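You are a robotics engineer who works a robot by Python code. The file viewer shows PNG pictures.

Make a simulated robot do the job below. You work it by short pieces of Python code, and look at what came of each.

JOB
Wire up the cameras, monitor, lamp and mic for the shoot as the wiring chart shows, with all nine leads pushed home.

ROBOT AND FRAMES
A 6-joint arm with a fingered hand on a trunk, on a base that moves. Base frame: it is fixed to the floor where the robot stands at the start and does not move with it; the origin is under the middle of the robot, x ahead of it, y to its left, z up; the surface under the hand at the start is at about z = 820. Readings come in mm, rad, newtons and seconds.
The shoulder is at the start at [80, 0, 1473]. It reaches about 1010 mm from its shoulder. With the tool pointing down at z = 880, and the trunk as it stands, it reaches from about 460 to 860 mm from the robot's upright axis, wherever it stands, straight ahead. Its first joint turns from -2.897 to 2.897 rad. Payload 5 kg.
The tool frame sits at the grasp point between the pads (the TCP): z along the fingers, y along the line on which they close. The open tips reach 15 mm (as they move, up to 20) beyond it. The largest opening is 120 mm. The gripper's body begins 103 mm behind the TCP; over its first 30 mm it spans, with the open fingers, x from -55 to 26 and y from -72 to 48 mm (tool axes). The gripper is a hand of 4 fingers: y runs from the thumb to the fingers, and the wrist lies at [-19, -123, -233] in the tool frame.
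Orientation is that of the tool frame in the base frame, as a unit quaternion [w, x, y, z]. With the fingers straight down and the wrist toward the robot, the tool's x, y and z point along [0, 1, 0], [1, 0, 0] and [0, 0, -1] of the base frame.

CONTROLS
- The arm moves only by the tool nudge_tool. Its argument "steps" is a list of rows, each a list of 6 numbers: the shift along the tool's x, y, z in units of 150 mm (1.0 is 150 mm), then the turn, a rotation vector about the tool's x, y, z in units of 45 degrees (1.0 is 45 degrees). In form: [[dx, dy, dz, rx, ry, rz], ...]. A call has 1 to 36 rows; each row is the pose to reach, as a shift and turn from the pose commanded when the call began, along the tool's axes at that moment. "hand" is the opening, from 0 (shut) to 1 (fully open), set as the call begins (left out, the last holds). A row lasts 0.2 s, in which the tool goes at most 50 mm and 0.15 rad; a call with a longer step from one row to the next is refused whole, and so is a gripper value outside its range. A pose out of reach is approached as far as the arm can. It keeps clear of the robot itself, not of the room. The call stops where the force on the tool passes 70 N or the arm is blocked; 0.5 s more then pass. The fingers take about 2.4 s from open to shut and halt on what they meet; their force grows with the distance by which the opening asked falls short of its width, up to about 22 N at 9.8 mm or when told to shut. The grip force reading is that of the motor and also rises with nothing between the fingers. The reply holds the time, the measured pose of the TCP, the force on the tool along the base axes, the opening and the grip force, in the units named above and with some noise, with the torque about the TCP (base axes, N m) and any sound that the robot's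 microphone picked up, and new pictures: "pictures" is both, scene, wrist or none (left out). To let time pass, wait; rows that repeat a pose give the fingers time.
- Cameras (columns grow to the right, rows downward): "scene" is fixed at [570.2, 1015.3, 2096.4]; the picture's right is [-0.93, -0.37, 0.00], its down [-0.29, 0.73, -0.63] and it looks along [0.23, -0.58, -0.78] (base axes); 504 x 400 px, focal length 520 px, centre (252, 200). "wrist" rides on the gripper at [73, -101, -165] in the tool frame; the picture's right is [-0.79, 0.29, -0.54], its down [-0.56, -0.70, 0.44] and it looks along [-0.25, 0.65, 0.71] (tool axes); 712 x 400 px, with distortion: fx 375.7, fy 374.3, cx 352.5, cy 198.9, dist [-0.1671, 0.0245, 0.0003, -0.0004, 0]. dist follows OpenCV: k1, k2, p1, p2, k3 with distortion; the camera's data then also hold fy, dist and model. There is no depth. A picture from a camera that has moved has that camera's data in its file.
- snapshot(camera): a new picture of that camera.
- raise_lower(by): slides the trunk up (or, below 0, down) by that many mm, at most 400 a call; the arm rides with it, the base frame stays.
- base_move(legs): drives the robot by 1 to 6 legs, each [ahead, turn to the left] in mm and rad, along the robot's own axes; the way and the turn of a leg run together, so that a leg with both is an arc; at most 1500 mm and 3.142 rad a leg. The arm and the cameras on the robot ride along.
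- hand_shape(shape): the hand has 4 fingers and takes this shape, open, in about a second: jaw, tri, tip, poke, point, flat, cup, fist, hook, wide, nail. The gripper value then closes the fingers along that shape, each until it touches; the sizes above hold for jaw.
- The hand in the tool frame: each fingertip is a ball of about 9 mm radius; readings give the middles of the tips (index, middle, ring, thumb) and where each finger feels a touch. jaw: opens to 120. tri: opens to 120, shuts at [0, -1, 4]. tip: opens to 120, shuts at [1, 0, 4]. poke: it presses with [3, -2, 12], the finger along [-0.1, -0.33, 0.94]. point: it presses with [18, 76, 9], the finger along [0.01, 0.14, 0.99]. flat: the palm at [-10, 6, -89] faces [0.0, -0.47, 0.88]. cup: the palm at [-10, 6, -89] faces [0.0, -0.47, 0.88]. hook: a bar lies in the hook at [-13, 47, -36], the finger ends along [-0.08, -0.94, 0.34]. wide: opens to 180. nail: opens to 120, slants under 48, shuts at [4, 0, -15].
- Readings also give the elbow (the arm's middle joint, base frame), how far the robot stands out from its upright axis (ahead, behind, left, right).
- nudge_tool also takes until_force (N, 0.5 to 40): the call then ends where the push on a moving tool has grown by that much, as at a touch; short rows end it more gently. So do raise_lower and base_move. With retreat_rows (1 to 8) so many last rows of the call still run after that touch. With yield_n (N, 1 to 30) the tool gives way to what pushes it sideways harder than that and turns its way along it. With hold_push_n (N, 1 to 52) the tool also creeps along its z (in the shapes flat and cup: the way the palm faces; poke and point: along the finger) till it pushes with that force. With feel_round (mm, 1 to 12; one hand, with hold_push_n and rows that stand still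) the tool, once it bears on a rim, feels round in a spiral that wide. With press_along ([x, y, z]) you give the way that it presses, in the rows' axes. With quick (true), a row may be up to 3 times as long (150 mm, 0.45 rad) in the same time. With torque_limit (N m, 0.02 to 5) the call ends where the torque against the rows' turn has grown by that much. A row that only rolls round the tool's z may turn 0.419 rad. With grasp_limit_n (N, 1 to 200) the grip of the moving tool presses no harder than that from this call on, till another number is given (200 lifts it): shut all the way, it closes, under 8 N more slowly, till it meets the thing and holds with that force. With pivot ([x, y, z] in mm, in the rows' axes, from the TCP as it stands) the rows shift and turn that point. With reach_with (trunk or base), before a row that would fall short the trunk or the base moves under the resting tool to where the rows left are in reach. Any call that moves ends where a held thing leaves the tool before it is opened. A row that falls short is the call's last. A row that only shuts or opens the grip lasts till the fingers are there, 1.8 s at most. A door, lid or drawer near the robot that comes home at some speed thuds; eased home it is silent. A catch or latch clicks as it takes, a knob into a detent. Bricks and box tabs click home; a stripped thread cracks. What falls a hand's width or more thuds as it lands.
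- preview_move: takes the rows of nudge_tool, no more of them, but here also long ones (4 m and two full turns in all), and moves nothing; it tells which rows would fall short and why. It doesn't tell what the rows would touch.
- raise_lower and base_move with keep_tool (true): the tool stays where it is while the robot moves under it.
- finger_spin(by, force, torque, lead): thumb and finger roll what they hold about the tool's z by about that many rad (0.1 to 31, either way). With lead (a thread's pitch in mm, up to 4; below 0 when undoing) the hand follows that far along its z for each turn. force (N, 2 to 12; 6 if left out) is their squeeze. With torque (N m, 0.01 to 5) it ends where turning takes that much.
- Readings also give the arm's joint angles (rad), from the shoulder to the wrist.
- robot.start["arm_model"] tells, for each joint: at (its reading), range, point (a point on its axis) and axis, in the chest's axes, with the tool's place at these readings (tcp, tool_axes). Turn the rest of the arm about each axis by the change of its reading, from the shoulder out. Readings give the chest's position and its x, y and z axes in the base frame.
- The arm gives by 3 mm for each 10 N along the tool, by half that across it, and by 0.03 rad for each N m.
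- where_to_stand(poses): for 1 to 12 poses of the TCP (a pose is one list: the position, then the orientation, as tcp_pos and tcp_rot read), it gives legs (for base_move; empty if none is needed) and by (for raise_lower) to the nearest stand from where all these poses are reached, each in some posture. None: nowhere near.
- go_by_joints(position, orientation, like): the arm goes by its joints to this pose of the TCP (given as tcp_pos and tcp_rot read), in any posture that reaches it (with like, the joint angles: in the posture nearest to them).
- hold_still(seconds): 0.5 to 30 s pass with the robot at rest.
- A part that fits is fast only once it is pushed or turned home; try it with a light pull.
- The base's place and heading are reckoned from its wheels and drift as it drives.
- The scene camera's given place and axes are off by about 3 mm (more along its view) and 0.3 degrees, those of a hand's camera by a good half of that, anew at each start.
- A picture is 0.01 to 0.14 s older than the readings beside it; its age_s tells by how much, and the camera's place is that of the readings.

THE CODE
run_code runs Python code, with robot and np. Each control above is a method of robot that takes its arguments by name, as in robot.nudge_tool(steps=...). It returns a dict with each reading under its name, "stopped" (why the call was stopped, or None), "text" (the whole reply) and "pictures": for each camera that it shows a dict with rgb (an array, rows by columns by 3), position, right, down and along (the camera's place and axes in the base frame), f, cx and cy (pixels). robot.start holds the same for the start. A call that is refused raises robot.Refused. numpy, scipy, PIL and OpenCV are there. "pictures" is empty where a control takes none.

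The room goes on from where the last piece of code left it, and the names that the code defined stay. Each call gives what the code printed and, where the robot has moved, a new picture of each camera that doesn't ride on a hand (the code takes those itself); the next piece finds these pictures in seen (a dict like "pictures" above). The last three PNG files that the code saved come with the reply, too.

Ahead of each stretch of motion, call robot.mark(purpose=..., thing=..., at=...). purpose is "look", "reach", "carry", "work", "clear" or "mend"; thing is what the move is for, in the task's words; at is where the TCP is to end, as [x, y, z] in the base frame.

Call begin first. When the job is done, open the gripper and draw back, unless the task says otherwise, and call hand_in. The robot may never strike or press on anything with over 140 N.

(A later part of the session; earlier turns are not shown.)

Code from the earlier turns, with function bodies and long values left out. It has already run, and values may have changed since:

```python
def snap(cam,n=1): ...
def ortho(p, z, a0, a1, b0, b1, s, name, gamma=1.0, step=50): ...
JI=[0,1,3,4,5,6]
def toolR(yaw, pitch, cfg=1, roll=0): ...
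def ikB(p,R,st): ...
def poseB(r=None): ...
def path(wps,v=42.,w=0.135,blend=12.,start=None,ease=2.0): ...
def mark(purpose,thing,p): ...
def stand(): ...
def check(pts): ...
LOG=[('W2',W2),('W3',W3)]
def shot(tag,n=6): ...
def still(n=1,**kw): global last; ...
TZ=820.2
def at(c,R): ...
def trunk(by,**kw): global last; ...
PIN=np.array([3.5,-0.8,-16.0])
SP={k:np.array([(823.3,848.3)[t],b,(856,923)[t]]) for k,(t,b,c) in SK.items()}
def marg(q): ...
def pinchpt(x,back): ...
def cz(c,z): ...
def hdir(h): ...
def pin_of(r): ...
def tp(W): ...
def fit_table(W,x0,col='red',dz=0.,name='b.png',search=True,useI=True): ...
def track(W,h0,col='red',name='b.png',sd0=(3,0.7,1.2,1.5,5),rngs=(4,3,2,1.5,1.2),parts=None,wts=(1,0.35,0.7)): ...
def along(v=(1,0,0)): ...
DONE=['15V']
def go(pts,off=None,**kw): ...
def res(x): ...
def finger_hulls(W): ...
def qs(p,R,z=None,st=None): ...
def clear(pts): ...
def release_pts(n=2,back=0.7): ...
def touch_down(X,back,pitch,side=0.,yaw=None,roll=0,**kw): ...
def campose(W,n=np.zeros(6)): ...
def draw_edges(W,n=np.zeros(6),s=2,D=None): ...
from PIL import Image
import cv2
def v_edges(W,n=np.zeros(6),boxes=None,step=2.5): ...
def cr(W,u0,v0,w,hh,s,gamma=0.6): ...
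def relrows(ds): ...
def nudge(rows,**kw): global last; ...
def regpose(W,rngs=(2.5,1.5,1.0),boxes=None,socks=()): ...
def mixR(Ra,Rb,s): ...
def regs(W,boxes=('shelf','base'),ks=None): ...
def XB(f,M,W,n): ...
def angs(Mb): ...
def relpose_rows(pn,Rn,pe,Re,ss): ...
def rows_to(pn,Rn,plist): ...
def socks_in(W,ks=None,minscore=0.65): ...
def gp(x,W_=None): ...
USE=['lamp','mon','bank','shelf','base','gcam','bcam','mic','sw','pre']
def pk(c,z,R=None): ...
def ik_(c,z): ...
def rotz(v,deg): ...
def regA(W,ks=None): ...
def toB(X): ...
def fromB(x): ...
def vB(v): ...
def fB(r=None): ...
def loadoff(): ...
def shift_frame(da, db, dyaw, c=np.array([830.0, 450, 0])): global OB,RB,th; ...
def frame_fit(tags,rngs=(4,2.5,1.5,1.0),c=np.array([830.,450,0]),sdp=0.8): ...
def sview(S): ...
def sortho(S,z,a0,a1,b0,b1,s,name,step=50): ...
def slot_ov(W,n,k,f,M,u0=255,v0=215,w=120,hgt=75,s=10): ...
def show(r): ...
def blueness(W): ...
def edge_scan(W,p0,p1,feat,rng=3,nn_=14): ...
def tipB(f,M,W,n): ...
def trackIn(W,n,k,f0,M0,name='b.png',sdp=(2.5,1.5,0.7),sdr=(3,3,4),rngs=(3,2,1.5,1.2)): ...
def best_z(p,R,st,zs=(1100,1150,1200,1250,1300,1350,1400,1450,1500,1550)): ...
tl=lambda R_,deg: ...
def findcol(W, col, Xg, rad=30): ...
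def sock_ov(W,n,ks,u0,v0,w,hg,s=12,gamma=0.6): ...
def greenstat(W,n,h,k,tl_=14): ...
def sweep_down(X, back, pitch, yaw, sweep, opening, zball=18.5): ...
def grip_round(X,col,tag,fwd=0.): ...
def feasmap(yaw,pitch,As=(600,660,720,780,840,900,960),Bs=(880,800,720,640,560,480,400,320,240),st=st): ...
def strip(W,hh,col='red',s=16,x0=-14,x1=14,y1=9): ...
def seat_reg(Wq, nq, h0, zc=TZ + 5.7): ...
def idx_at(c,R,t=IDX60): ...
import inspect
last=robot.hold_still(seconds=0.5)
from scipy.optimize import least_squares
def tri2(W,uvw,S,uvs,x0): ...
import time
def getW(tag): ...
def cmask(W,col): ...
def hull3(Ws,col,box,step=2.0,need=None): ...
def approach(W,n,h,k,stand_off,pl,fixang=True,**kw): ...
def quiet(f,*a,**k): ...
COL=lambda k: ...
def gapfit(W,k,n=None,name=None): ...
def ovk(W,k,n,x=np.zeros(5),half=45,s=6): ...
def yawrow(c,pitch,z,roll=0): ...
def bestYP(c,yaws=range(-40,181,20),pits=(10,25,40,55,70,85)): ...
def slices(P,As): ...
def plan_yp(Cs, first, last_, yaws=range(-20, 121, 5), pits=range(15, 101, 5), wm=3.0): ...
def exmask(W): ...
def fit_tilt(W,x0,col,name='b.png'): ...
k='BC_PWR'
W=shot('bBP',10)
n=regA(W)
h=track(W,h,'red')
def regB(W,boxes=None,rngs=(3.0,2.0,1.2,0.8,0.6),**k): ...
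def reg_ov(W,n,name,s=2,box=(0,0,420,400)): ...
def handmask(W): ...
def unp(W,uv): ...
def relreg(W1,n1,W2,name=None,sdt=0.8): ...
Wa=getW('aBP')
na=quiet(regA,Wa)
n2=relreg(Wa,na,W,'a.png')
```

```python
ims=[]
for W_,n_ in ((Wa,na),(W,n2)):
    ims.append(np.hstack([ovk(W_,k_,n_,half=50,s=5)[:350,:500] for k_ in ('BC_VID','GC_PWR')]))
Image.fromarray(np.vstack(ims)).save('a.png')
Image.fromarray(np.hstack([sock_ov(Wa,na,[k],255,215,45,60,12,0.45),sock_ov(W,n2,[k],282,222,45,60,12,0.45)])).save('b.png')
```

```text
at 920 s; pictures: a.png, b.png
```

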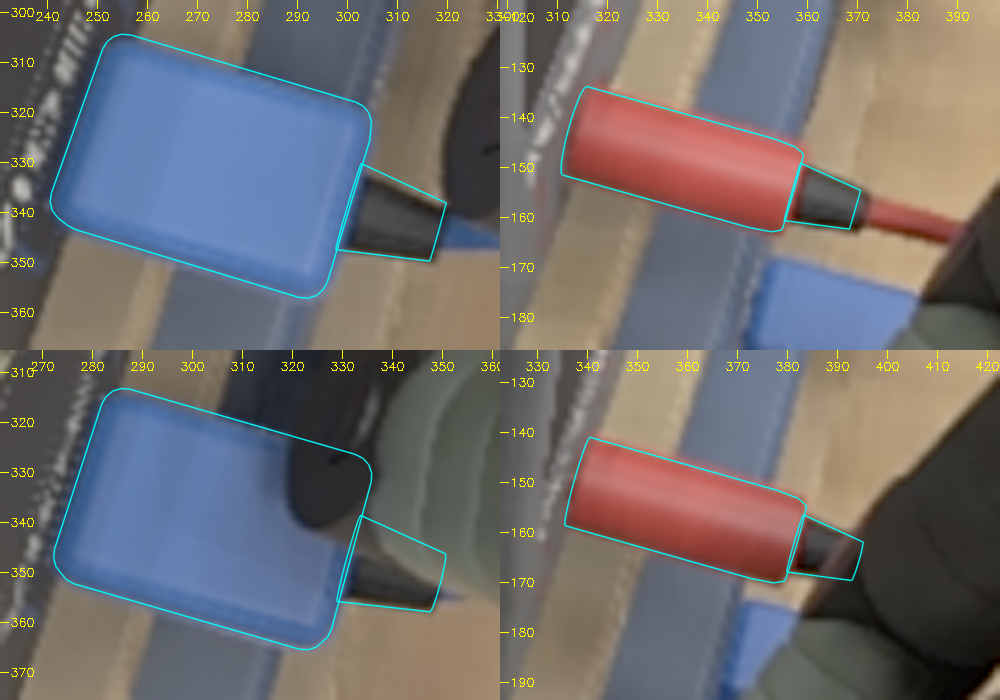

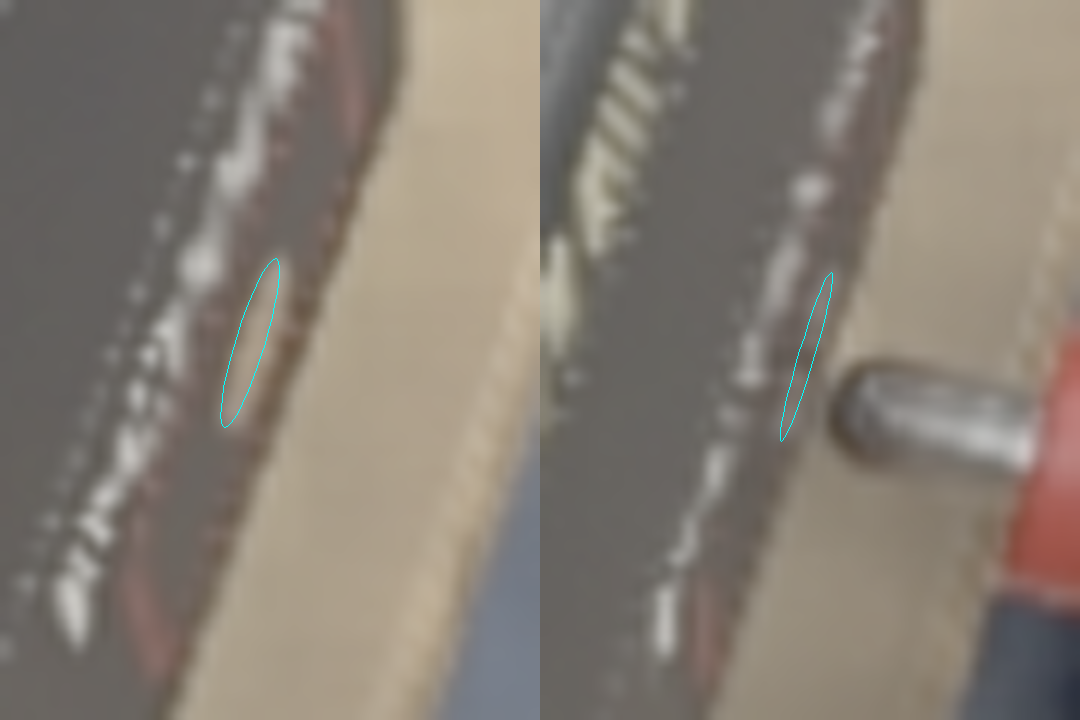

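```python
mark('work','red lead into black camera power',poseB()[0]+[11,0,0])
nudge(relrows([[0,-0.8,0],[0.3,-1.3,0],[1.5,-1.3,0],[3,-1.3,0],[5,-1.3,0],[7,-1.3,0],[9,-1.3,0],[11,-1.3,0]]),until_force=3.5,hand=0,grasp_limit_n=15)
W2=shot('cBP',12)
n3=relreg(Wa,na,W2); h=track(W2,h,'red'); e=greenstat(W2,n3,h,k,9.5)
Image.fromarray(sock_ov(W2,n3,[k],280,220,80,60,13)).save('a.png')
```

```text
t 922.1 p [827.9 502.9 913.7] F [-1.7  0.6  0.1] w 2.9 gf 12.4 stop stopped in row 8: the force on the
   | touch: [[3.0, 2.6, -9.7], -, -, [6.5, -7.8, -9.8]]
rel [0.1 1.1 0.4 1.1 3.3 2.4] sd [0.4  0.23 0.23 0.46 0.88 0.93] med px 0.038 pts 88 inl 74
held [17.8 -3.7 -3.  -5.1 24.8] res 0.16 | back 17.3 axis-pin [-2.2  0.1  4.7] | bench [843.3 503.2 923.9   0.7  -0.9]
front [-5.51 -0.36  0.46] tip [ 3.99 -0.23  0.27] [ 0.8 -1.1]
at 922 s; pictures: scene, b.png, a.png
```

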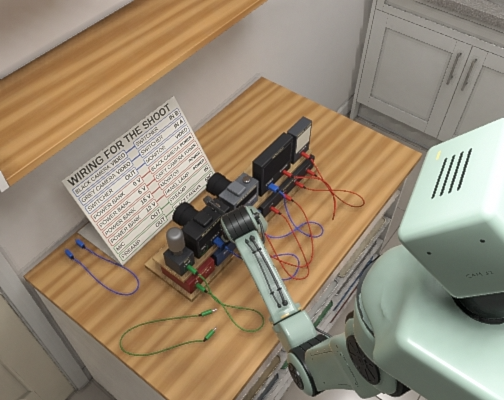

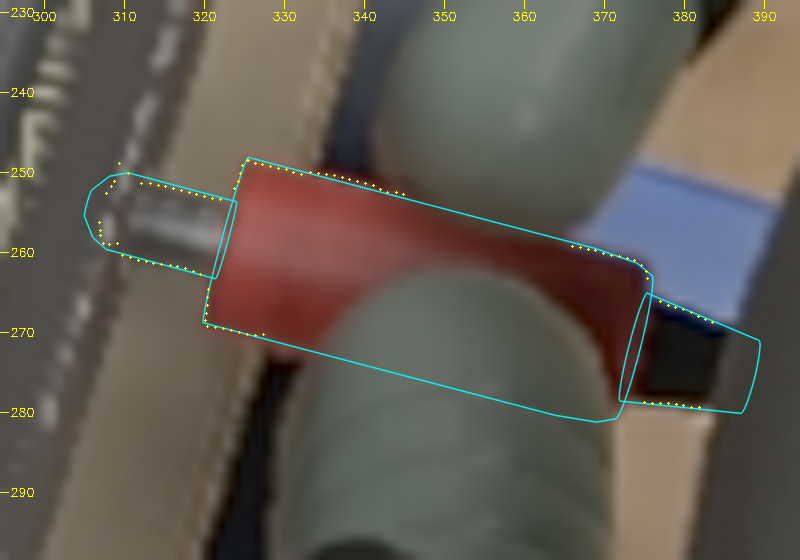

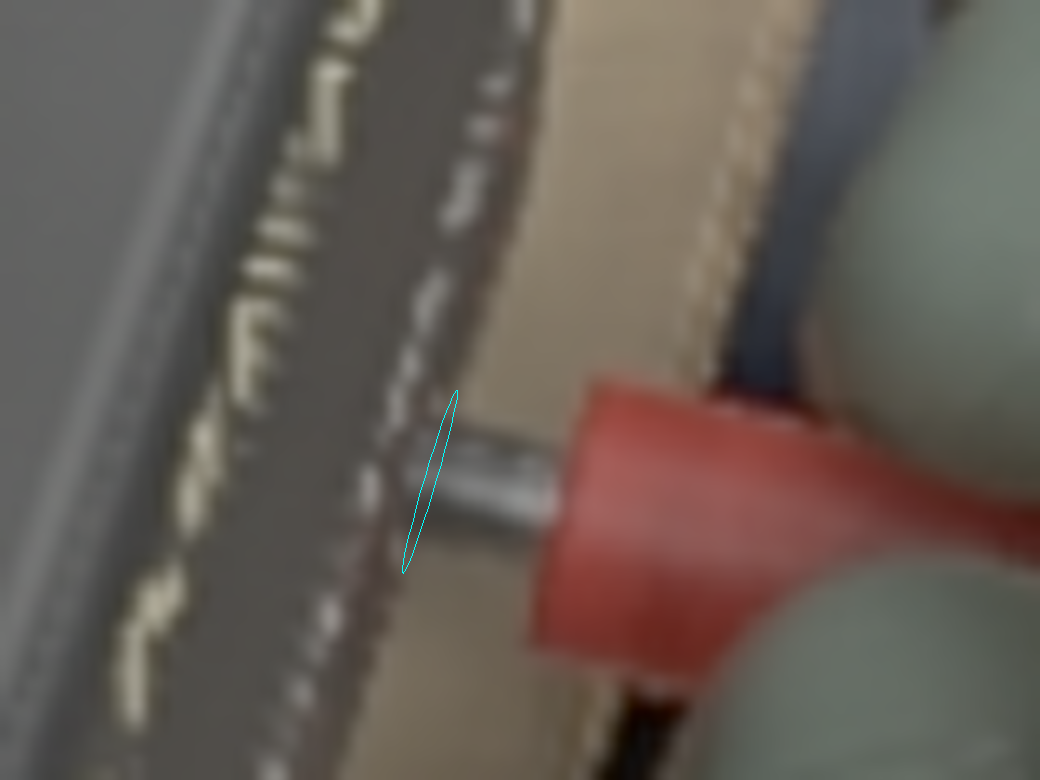

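```python
still(10,hand=0,grasp_limit_n=20,hold_push_n=17,press_along=along())
W2=shot('dBP',12)
n3=relreg(Wa,na,W2)
Image.fromarray(sock_ov(W2,n3,[k],290,220,100,70,11)).save('a.png')
```

```text
t 924.5 p [838.1 502.7 915.6] F [-15.3   2.9  -0.7] w 2.5 gf 20.1 stop 
   | mean F [-9.7  1.9 -0.2]
   | touch: [[1.6, 3.5, -9.4], -, -, [3.6, -8.0, -8.8]]
   | heard: snap
rel [ 0.1  1.5 -1.2  1.8  4.3  2.6] sd [0.4  0.28 0.27 0.66 1.31 1.31] med px 0.046 pts 53 inl 46
at 924 s; pictures: scene, a.png
```

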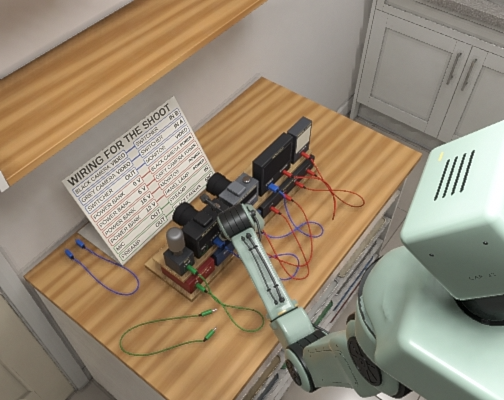

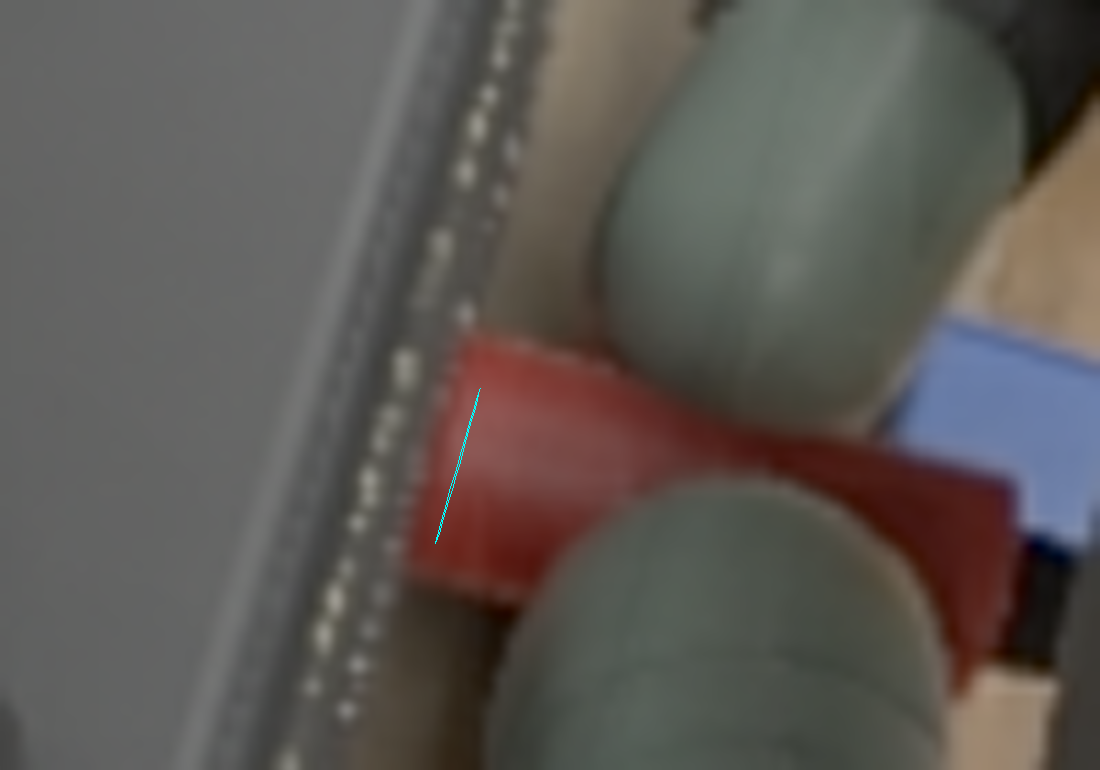

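```python
DONE.append('BC_PWR')
st_=stand(); print(st_)
cB=[715,744,TZ+9]
for y in (250,258,265,272,280,290):
    for pit in (18,24,30):
        row=[]
        for z in (1300,1380,1445,1500,1558):
            s=[q for q in ikB(*at(cB,toolR(y,pit)),tuple(st_[:3])+(z,)) if q[4]<0 and q[1]>-0.28]
            row.append('%5.2f(%4.1f)'%(marg(s[0]),s[0][5]) if s else '     .     ')
        print(y,pit,' '.join(row))
print(robot.start['arm_model'] if len(str(robot.start['arm_model']))<1500 else '')
```

```text
(np.float64(218.58962041691606), np.float64(768.4393950302227), np.float64(0.8124097852290002), np.float64(1445.9999999999998))
250 18 -0.59(-2.7) -0.37(-2.7) -0.16(-2.7)  0.08(-2.7)      .     
250 24 -0.59(-2.7) -0.36(-2.6) -0.14(-2.6)  0.09(-2.6)      .     
250 30 -0.58(-2.6) -0.35(-2.6) -0.11(-2.5)      .           .     
258 18 -0.59(-2.9) -0.37(-2.8) -0.17(-2.8)  0.06(-2.8)      .     
258 24 -0.58(-2.9) -0.36(-2.8) -0.15(-2.7)  0.10(-2.7)      .     
258 30 -0.57(-2.8) -0.35(-2.7) -0.13(-2.7)      .           .     
265 18 -0.58(-3.0) -0.37(-2.9) -0.17(-2.9)  0.04(-2.9)      .     
265 24 -0.57(-3.0) -0.36(-2.9) -0.15(-2.8)  0.07(-2.8)      .     
265 30 -0.56(-3.0) -0.35(-2.9) -0.14(-2.8)  0.12(-2.7)      .     
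272 18 -0.57( 3.1) -0.36(-3.1) -0.17(-3.0)  0.03(-3.0)      .     
272 24 -0.55( 3.1) -0.35(-3.0) -0.15(-2.9)  0.06(-2.9)      .     
272 30 -0.53( 3.1) -0.33(-3.0) -0.14(-2.9)  0.09(-2.8)      .     
280 18 -0.55( 2.9) -0.35( 3.1) -0.16( 3.1) -0.08(-3.1)  0.02(-3.0)
280 24 -0.52( 2.9) -0.33( 3.1) -0.14(-3.1)  0.00(-3.0)      .     
280 30 -0.50( 3.0) -0.31(-3.1) -0.13(-3.0)  0.07(-2.9)      .     
290 18 -0.50( 2.7) -0.31( 2.9) -0.14( 3.0) -0.05( 3.1) -0.13(-3.1)
290 24 -0.47( 2.7) -0.29( 2.9) -0.12( 3.0) -0.14( 3.1) -0.02(-3.0)
290 30 -0.44( 2.8) -0.26( 3.0) -0.11( 3.1) -0.06(-3.1) -0.00(-2.9)
{'at': [0.64403, 0.81856, 0.0, 1.48336, 0.37577, -1.74673, -0.47124], 'range': [[-2.86234, 2.86234], [-1.15192, 2.16421], [0.0, 0.0], [0.03491, 2.56563], [-2.86234, 2.86234], [-2.00713, 2.00713], [-3.00197, 3.00197]], 'point': [[79.8, 0.2, 105.1], [79.8, 0.2, 0.1], [151.2, -53.4, -83.4], [338.7, -194.2, -249.8], [424.1, -258.4, -205.9], [561.7, -361.6, -51.6], [603.8, -361.7, -107.5]], 'axis': [[0.0001, -0.0001, -1.0], [-0.6005, -0.7996, 0.0], [0.0, 0.0, 0.0], [-0.6005, -0.7996, 0.0], [0.5952, -0.4469, 0.6678], [-0.3627, -0.891, -0.2731], [0.6019, -0.0003, -0.7986]], 'slides': [False, False, False, False, False, False, False], 'tcp': [684.6, -342.3, -284.6], 'tool_axes': [[0.0001, 1.0, -0.0002], [1.0, -0.0001, 0.0001], [0.0001, -0.0002, -1.0]]}
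at 924 s; pictures: none, as the robot has not moved
```

```python
p0,R0,rel=release_pts(2,0.7)
rel=[(p0+[0,-0.5,0.5],R0),(p0+[-0.5,-1.5,2],R0)]
pts=path([(p0+[-8,-3,22],R0),(p0+[-45,-2,52],R0)],v=15,w=0.1,blend=8,start=rel[-1])
mark('clear','red lead in black camera power',pts[-1][0]+[0,0,62])
go(rel+pts,off=loadoff(),hand=17/120)
W=shot('relBP',4); Image.fromarray(W['rgb']).save('a.png')
trunk(62)
S=snap('scene',12); sortho(S,TZ+5.5,660,800,650,790,7,'b.png',step=20)
X=np.array([714.5,724,TZ+5.5,270,0]); c=pinchpt(X,20.5); Rg_=toolR(264,24)
P_=at(cz(c,TZ+9),Rg_); print(qs(*P_),qs(*at(cz(c,TZ+32),Rg_))); clear([P_])
for cc in ([735,745,TZ+150],[720,745,TZ+90],[715,744,TZ+55]):
    print(cc,' '.join('%d:%s'%(y,(lambda s:'%.2f'%s[1] if s else '-')(qs(*at(cc,toolR(y,22))))) for y in range(120,271,15)))
```

```text
t 926.4 p [788.8 501.8 965.8] F [-0.5 -1.   0. ] w 18.5 gf 0.1 stop 
t 927.7 p [ 789.8  500.5 1027.8] F [ 0.   0.3 -0.1] w 18.5 gf 0.1 stop 
(array([-0.12,  0.58,  0.59, -0.19, -1.89, -2.76]), np.float64(0.12)) (array([-0.12,  0.52,  0.76, -0.2 , -2.01, -2.78]), np.float64(-0.0))
clearance cam, wrist, body [ 31. 102.  89.] at rows [0 0 0]
[735, 745, 970.2] 120:0.34 135:0.20 150:0.08 165:-0.03 180:-0.12 195:-0.20 210:-0.26 225:-0.31 240:-0.35 255:-0.37 270:-0.36
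[720, 745, 910.2] 120:0.45 135:0.31 150:0.19 165:0.08 180:0.00 195:-0.06 210:-0.11 225:-0.15 240:-0.18 255:-0.21 270:-0.21
[715, 744, 875.2] 120:0.52 135:0.38 150:0.26 165:0.16 180:0.09 195:0.04 210:0.00 225:-0.03 240:-0.06 255:-0.09 270:-0.10
at 928 s; pictures: scene, a.png, b.png
```

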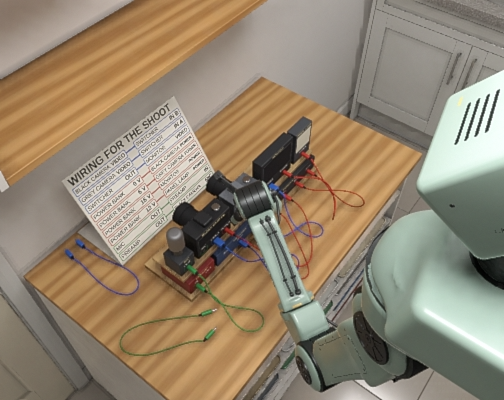

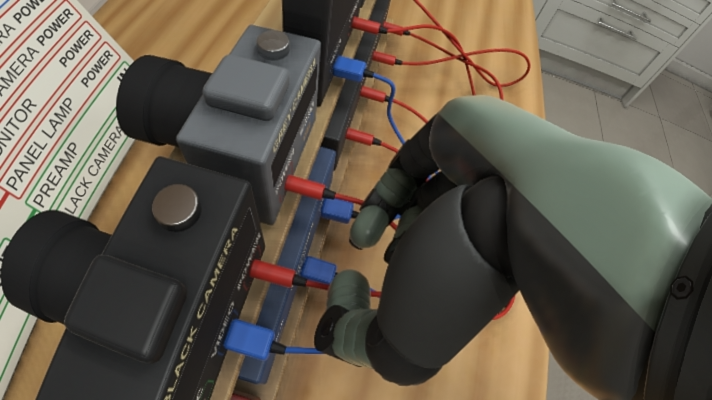

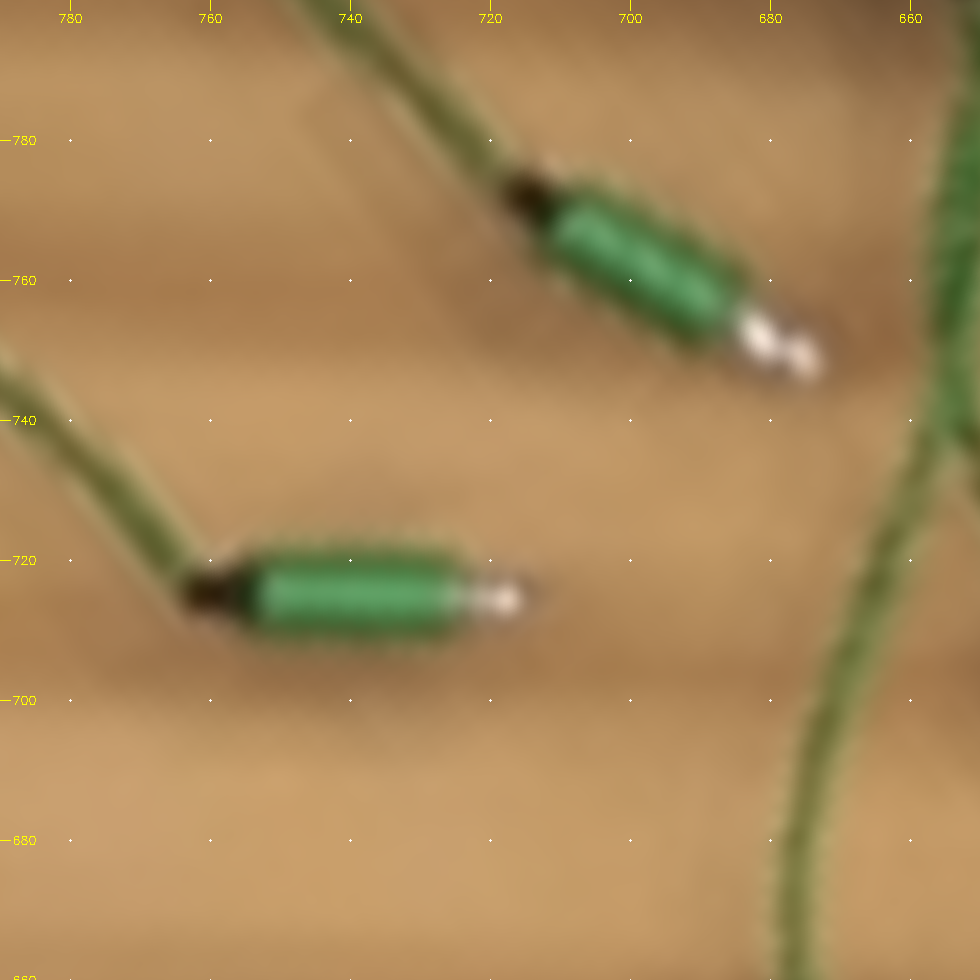

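```python
stH=tuple(stand()[:3])+(1556,)
def checkS(pts,st,q0=None):
    q=np.array(last['joint angles'])[JI] if q0 is None else q0; out=[]
    for p,R in pts:
        s_=ikB(p,R,st)
        if not s_: out.append([np.nan]*6); continue
        q=min(s_,key=lambda x:np.abs(x-q).sum()); out.append(q)
    out=np.array(out); m=np.array([marg(x) for x in out]); print('n',len(pts),'nan',int(np.isnan(m).sum()),'minmarg',np.nanmin(m).round(2),'at',np.nanargmin(m),'q2min',np.nanmin(out[:,1]).round(2),'maxstep',np.nanmax(np.abs(np.diff(out,axis=0))).round(2)); return out
p,R=poseB(); start=(p+[0,0,48],R)
wps=[at([755,600,1035],toolR(50,22,1,4)),at([725,740,965],toolR(115,22)),at([700,805,895],toolR(170,22)),at([695,805,876],toolR(215,22)),at([705,775,874],toolR(250,24)),at(cz(c,876),Rg_)]
pts=path(wps,v=40,w=0.135,blend=9,start=start); q=checkS(pts,stH); clear(pts); print(np.array([marg(x) for x in q]).round(2))
```

```text
n 36 nan 0 minmarg 0.08 at 32 q2min -0.05 maxstep 0.15
clearance cam, wrist, body [39. 16. 40.] at rows [35 26 16]
[0.42 0.48 0.54 0.57 0.57 0.57 0.57 0.59 0.61 0.64 0.67 0.64 0.6  0.56 0.53 0.49 0.44 0.4  0.35 0.32 0.28 0.26 0.24 0.21 0.19 0.17 0.15 0.15 0.15 0.15 0.15
 0.1  0.08 0.11 0.13 0.11]
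at 928 s; pictures: none, as the robot has not moved
```

```python
trunk(48)
wps=[at([750,605,1035],toolR(50,22,1,4)),at([720,750,965],toolR(115,22)),at([695,828,895],toolR(170,22)),at([690,828,876],toolR(215,22)),at([703,785,873],toolR(250,24)),at(cz(c,874),Rg_)]
pts=path(wps,v=44,w=0.143,blend=9); q=check(pts); clear(pts); print(min(marg(x) for x in q))
assert len(pts)<=36
mark('reach','green lead for preamp out',at(cz(c,TZ+9),Rg_)[0])
go(pts,hand=21/120)
W=shot('hovG2',8); Image.fromarray(W['rgb']).save('a.png')
ortho(W,TZ+5.5,680,780,680,790,8,'c.png',step=10)
X=fit_table(W,[714.5,724,270],'green')
```

```text
t 928.8 p [ 788.9  500.5 1075. ] F [ 1.1 -0.7 -0.1] w 18.5 gf 0.1 stop 
n 34 qmin [-0.12 -0.07  0.46 -0.27 -1.89 -2.76] qmax [ 0.56  0.64  2.01  0.74 -1.3   1.22] nan 0 maxstep 0.16
clearance cam, wrist, body [38. 28. 48.] at rows [33 23 14]
0.11392645620373293
t 936.2 p [714.1 742.1 858.4] F [-1.1 -1.1  0.3] w 20.8 gf 0.1 stop 
table [712.8 719.8 825.7 270.1   0. ] res 0.15 n 82
at 936 s; pictures: scene, a.png, c.png, b.png
```

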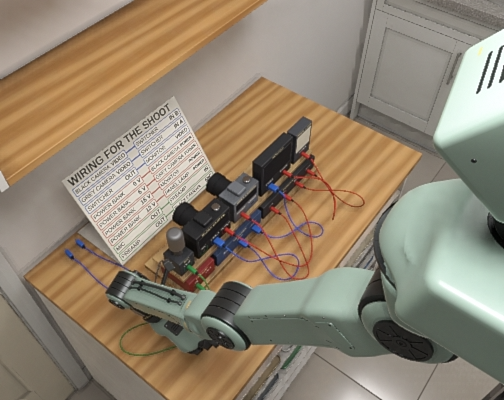

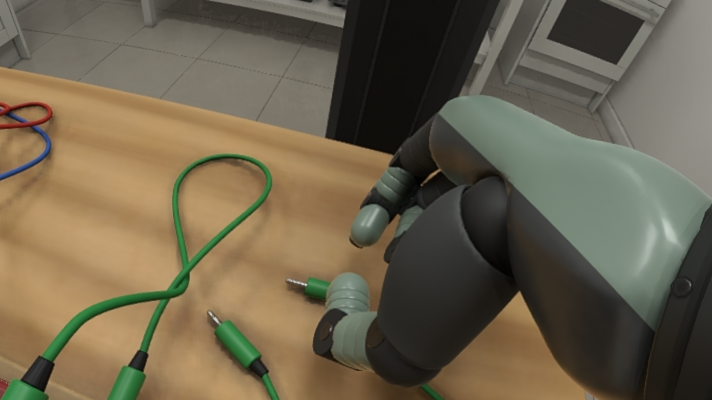

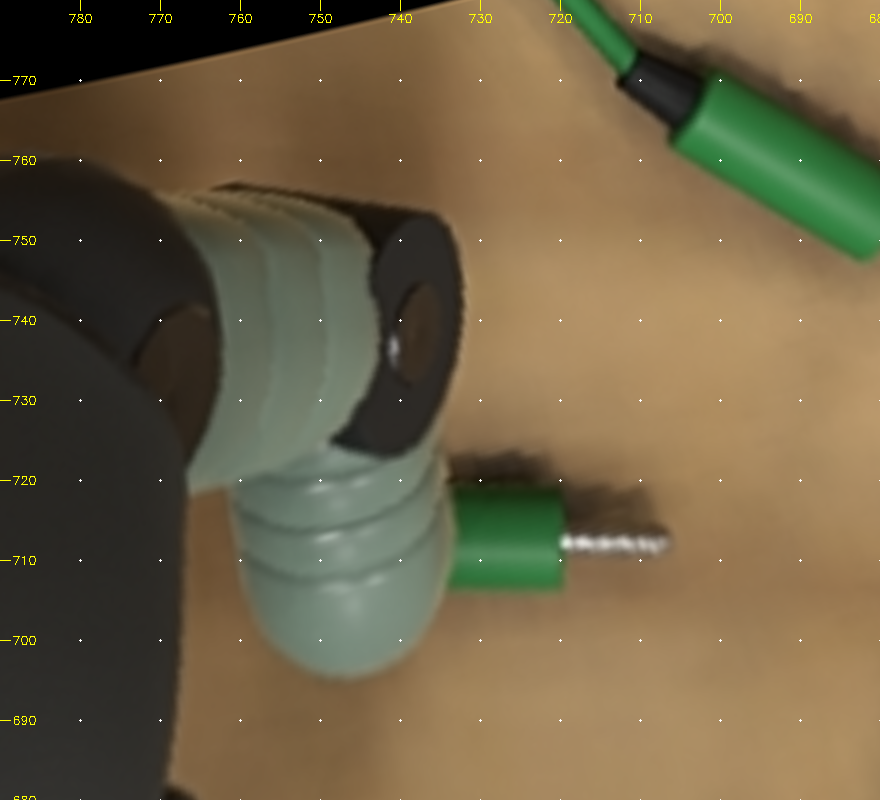

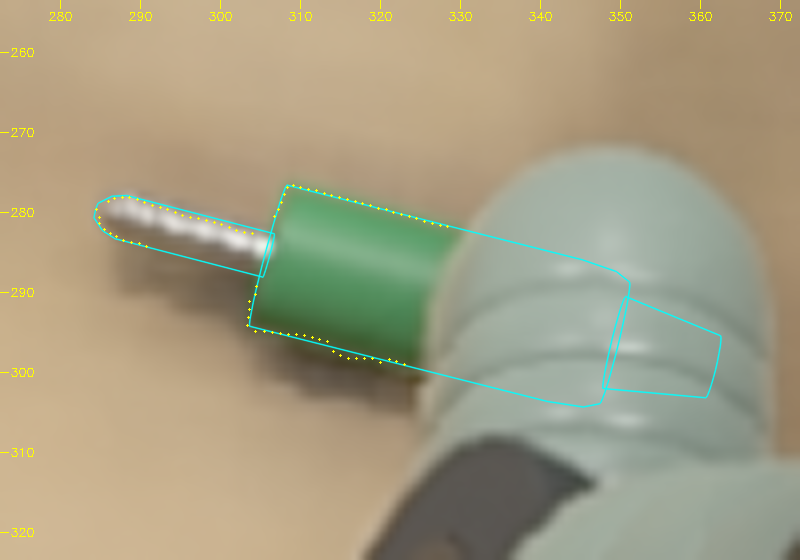

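```python
c=pinchpt(X,20.5); Rg_=toolR(X[3]-5,24); pw,Rw=tp(W); p,R=poseB(); c=c+(p-pw)
go(path([at(cz(c,TZ+52),Rg_)],v=4,w=0.05,blend=3))
trunk(-30)
W=shot('hovG2b',8); X=fit_table(W,[X[0],X[1],X[3]],'green',name='c.png'); print(qs(*at(cz(c,TZ+8),Rg_)))
```

```text
t 936.9 p [712.1 736.9 855.8] F [ 0.5 -0.1  0. ] w 20.8 gf 0.1 stop 
t 937.9 p [711.7 738.  826.7] F [0.6 0.3 0.3] w 20.8 gf 0.1 stop 
table [714.2 720.  825.7 270.3   0. ] res 0.19 n 144
(array([-0.11,  0.65,  0.38, -0.19, -1.76, -2.75]), np.float64(0.03))
at 938 s; pictures: scene, c.png
```

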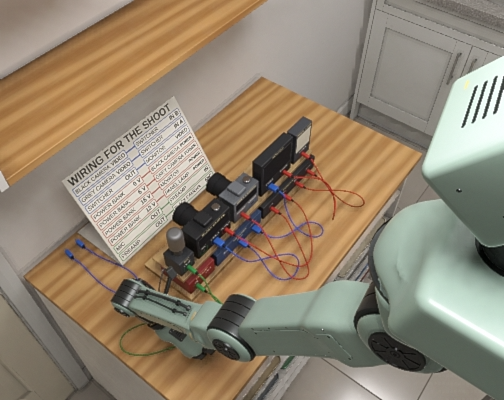

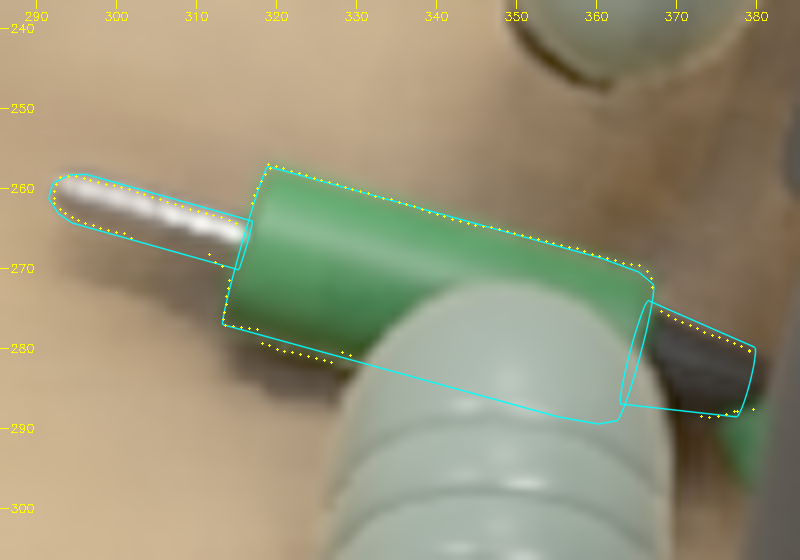

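```python
trunk(-8)
W=shot('hovG2c',4)
touch_down(X,20.5,24,0,X[3]-5)
h0=grip_round(X,'green','gG2')
Wq=LOG[-1][1]
try:
    nq=regA(Wq); h1=seat_reg(Wq,nq,h0,zc=TZ+5.7); pin=pin_of(last); s=(pin-h1[:3])@hdir(h1); print(h1.round(1),(h1[:3]+s*hdir(h1)-pin).round(1))
except Exception as e: print(e)
```

```text
t 938.5 p [711.5 737.1 817.5] F [ 0.5 -0.4  0.4] w 20.8 gf 0.1 stop 
t 939.8 p [713.  737.1 815.1] F [0.3 0.3 0.6] w 20.8 gf 0.2 stop stopped in row 3: the force on the
   | touch: [-, -, -, [-2.6, -14.5, -6.3]]
pinch [713.4 740.5 831.1] aim [714.1 740.5 825.7] tips z [9.6, 12.2]
t 941.5 p [712.7 737.  814.7] F [-0.3  0.8  2. ] w 5.8 gf 3.3 stop 
   | mean F [0.5 0.1 2.3]
   | touch: [[1.2, 5.9, -10.8], -, -, [1.4, -8.0, -12.6]]
t 942.4 p [712.9 737.1 814.7] F [0.8 0.4 2.4] w 4.3 gf 14.7 stop 
   | mean F [0.6 0.2 2.8]
   | touch: [[3.7, 3.6, -13.1], -, -, [3.8, -7.7, -10.2]]
table [714.7 719.2 826.2 269.6   0. ] res 0.15 n 126
h [20.8 -3.3 -3.4 -4.2 23.8] back 20.3 axis-pin [-1.9  0.7  4.3]
reg [ 1.  -0.   0.1 -0.8  0.6  2.8] sd [0.28 1.   0.89] 0.13 18 []
[20.7 -3.  -3.  -4.2 23.9] [-2.   0.9  4.7]
at 942 s; pictures: scene, b.png, a.png
```

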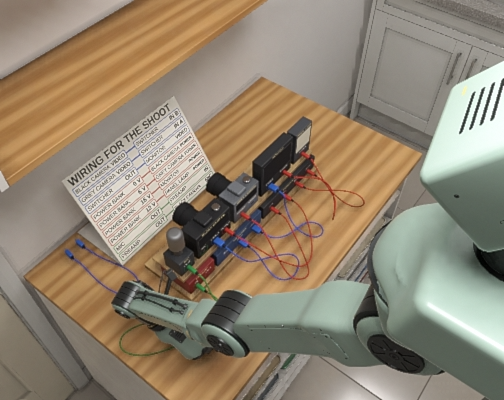

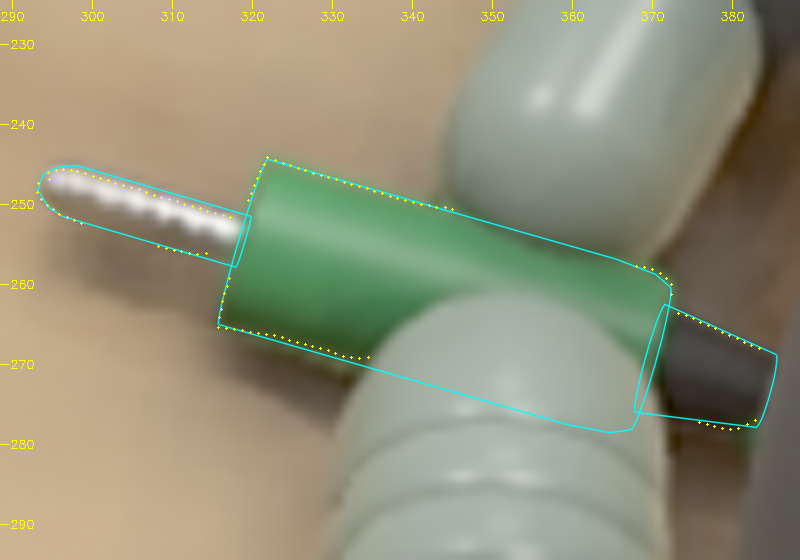

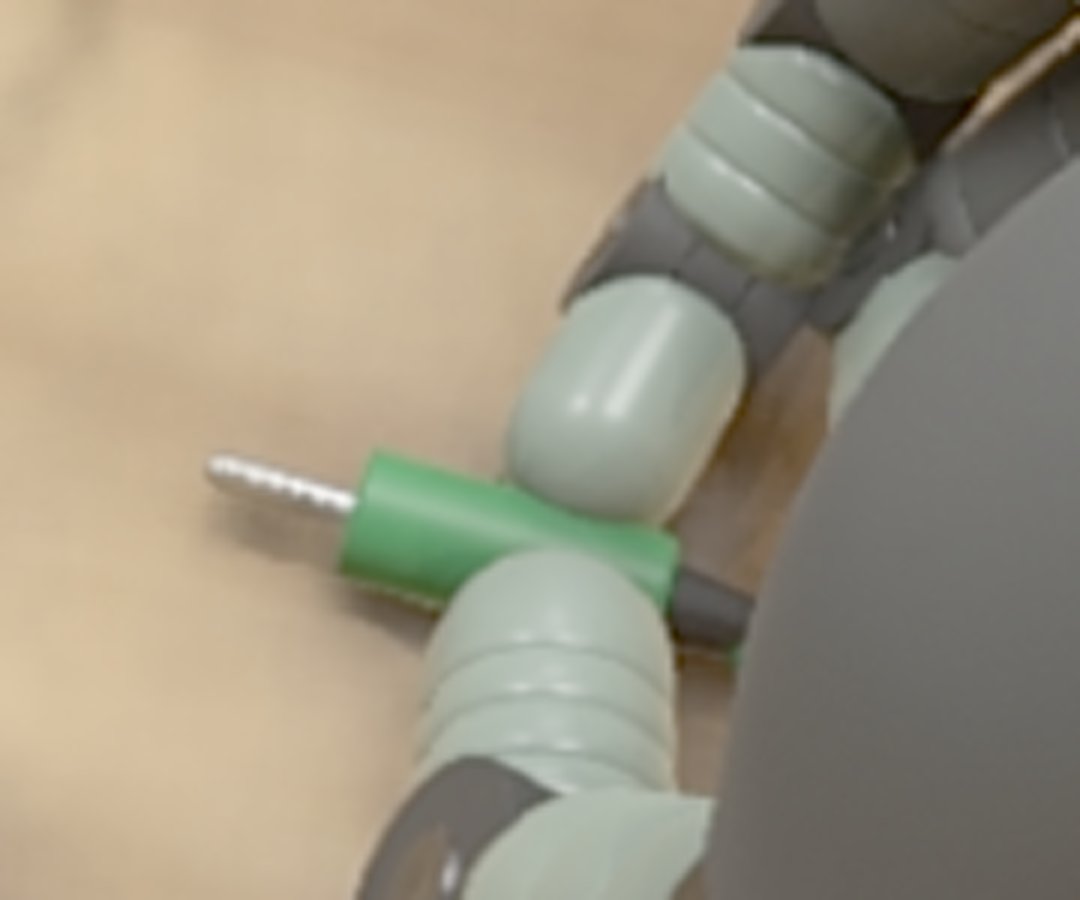

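```python
mark('carry','green lead to preamp out',SP['PRE_OUT']+[-22,0,-12])
trunk(38)
wps=[at([703,785,873],toolR(250,24)),at([690,826,877],toolR(215,22)),at([695,826,897],toolR(170,22)),at([725,810,970],toolR(122,24)),at([760,800,1060],toolR(100,32))]
pts=path(wps,v=30,w=0.13,blend=9); q=check(pts); clear(pts); print(min(marg(x) for x in q))
go(pts,grasp_limit_n=15,hand=0)
S=snap('scene',6); Image.fromarray(S['rgb'][230:400,90:290]).resize((1000,850),Image.LANCZOS).save('a.png')
wps=[at([770,790,1180],toolR(88,48)),at([765,778,1300],toolR(86,72))]
pts=path(wps,v=22,w=0.11,blend=10); q=check(pts); print(min(marg(x) for x in q))
go(pts)
S=snap('scene',6); Image.fromarray(S['rgb'][200:400,90:290]).resize((1000,1000),Image.LANCZOS).save('b.png')
```

```text
t 943.5 p [714.  735.9 851.4] F [ 0.5 -0.6  0.4] w 3.7 gf 7.0 stop 
   | touch: [[3.4, 3.2, -13.0], -, -, [4.1, -8.2, -11.6]]
n 24 qmin [-0.12  0.02  0.42 -0.15 -1.86 -2.7 ] qmax [ 0.34  0.65  1.9   0.75 -1.5  -0.21] nan 0 maxstep 0.15
clearance cam, wrist, body [38. 27. 69.] at rows [ 0 10 21]
0.07285822503327122
t 948.8 p [ 759.8  805.4 1045.8] F [-0.2  0.9 -0.9] w 2.4 gf 7.0 stop 
   | touch: [[4.5, 4.1, -12.2], -, -, [4.8, -7.1, -10.1]]
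n 13 qmin [ 0.35  0.02  1.92  0.73 -1.61 -0.17] qmax [ 0.55  0.13  2.12  1.25 -1.51  0.52] nan 0 maxstep 0.07
0.40115225791951525
t 952.6 p [ 765.   794.6 1290.2] F [-0.4 -0.3  0.6] w 2.5 gf 7.1 stop 
   | touch: [[4.1, 2.6, -11.3], -, -, [3.1, -6.9, -10.5]]
at 953 s; pictures: scene, a.png, b.png
```

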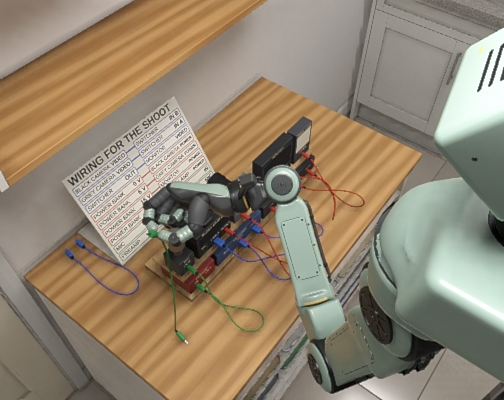

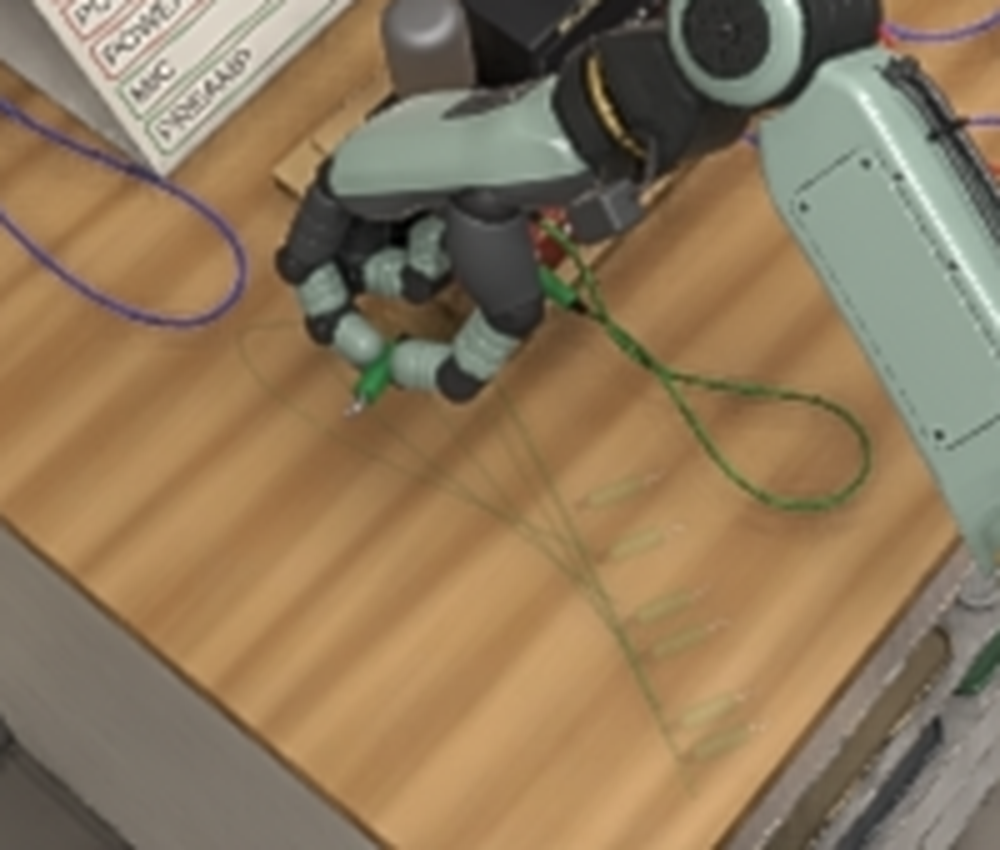

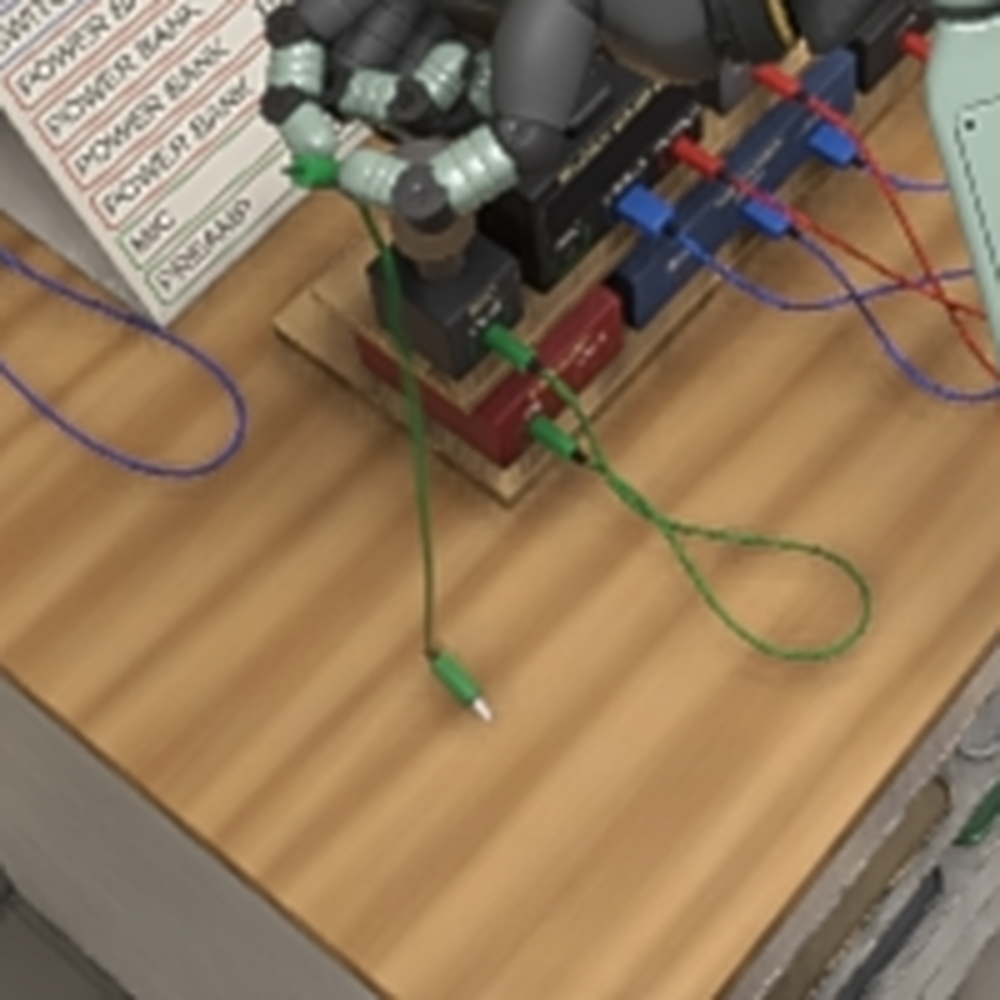

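```python
wps=[at([758,790,1345],toolR(88,80)),at([750,830,1366],toolR(92,84)),at([748,872,1362],toolR(95,85)),at([748,875,1347],toolR(95,85))]
pts=path(wps,v=8,w=0.1,blend=22); q=check(pts); print(min(marg(x) for x in q))
go(pts)
time.sleep(1.5)
S=snap('scene',8); sortho(S,TZ+4,640,880,720,950,4,'a.png',step=20)
st_=stand()
Cs=[[748,875,1347],[742,825,1334],[735,775,1305],[722,705,1248],[708,630,1190],[700,570,1110],[720,555,1030],[755,590,960]]
wp=plan_yp(Cs,(95,85),(-4,24))
```

```text
n 22 qmin [ 0.36  0.1   2.12  1.26 -1.58  0.51] qmax [ 0.55  0.15  2.19  1.4  -1.45  0.7 ] nan 0 maxstep 0.02
0.3800479930869627
t 957.7 p [ 746.3  888.1 1344. ] F [-0.5  0.2 -0.5] w 2.7 gf 6.5 stop 
   | touch: [[3.9, 3.7, -10.8], -, -, [3.1, -6.7, -9.4]]
[748, 875, 1347] 95 85 [ 0.36  0.1   2.16  1.38 -1.45  0.66] 0.4
[742, 825, 1334] 85 85 [ 0.48  0.01  2.22  1.35 -1.41  0.64] 0.34
[735, 775, 1305] 75 80 [ 0.6  -0.06  2.26  1.26 -1.4   0.58] 0.3
[722, 705, 1248] 60 70 [ 0.75 -0.16  2.3   1.08 -1.35  0.48] 0.26
[708, 630, 1190] 45 55 [ 0.81 -0.21  2.33  0.76 -1.3   0.45] 0.24
[700, 570, 1110] 25 35 [ 0.62 -0.23  2.28  0.1  -1.19  0.75] 0.28
[720, 555, 1030] 10 25 [ 0.39 -0.16  2.04 -0.37 -1.21  1.18] 0.52
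[755, 590, 960] -4 24 [ 0.16 -0.06  1.74 -0.65 -1.28  1.7 ] 0.72
at 960 s; pictures: scene, a.png
```

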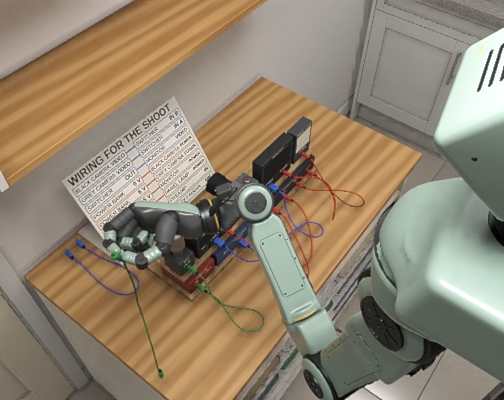

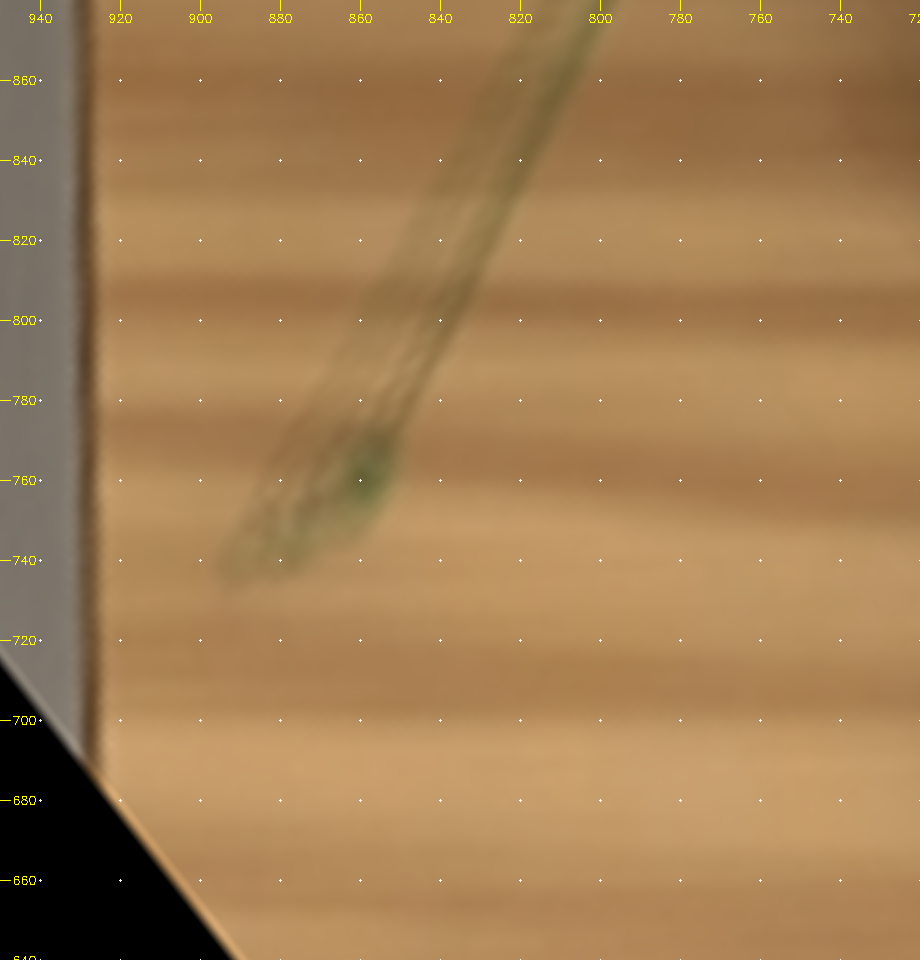

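```python
p,R=poseB(); print(p+R@PIN)
go([(p+[0,0,-1.4*i],R) for i in range(1,6)])
time.sleep(1.0)
S=snap('scene',8); sortho(S,TZ+4,640,880,720,950,4,'a.png',step=20)
```

```text
[ 746.858  872.431 1348.821]
t 963.2 p [ 747.7  889.2 1333.7] F [-0.2 -1.1  0. ] w 2.7 gf 6.4 stop 
   | touch: [[4.3, 3.4, -11.3], -, -, [3.7, -6.8, -10.1]]
at 963 s; pictures: scene, a.png
```

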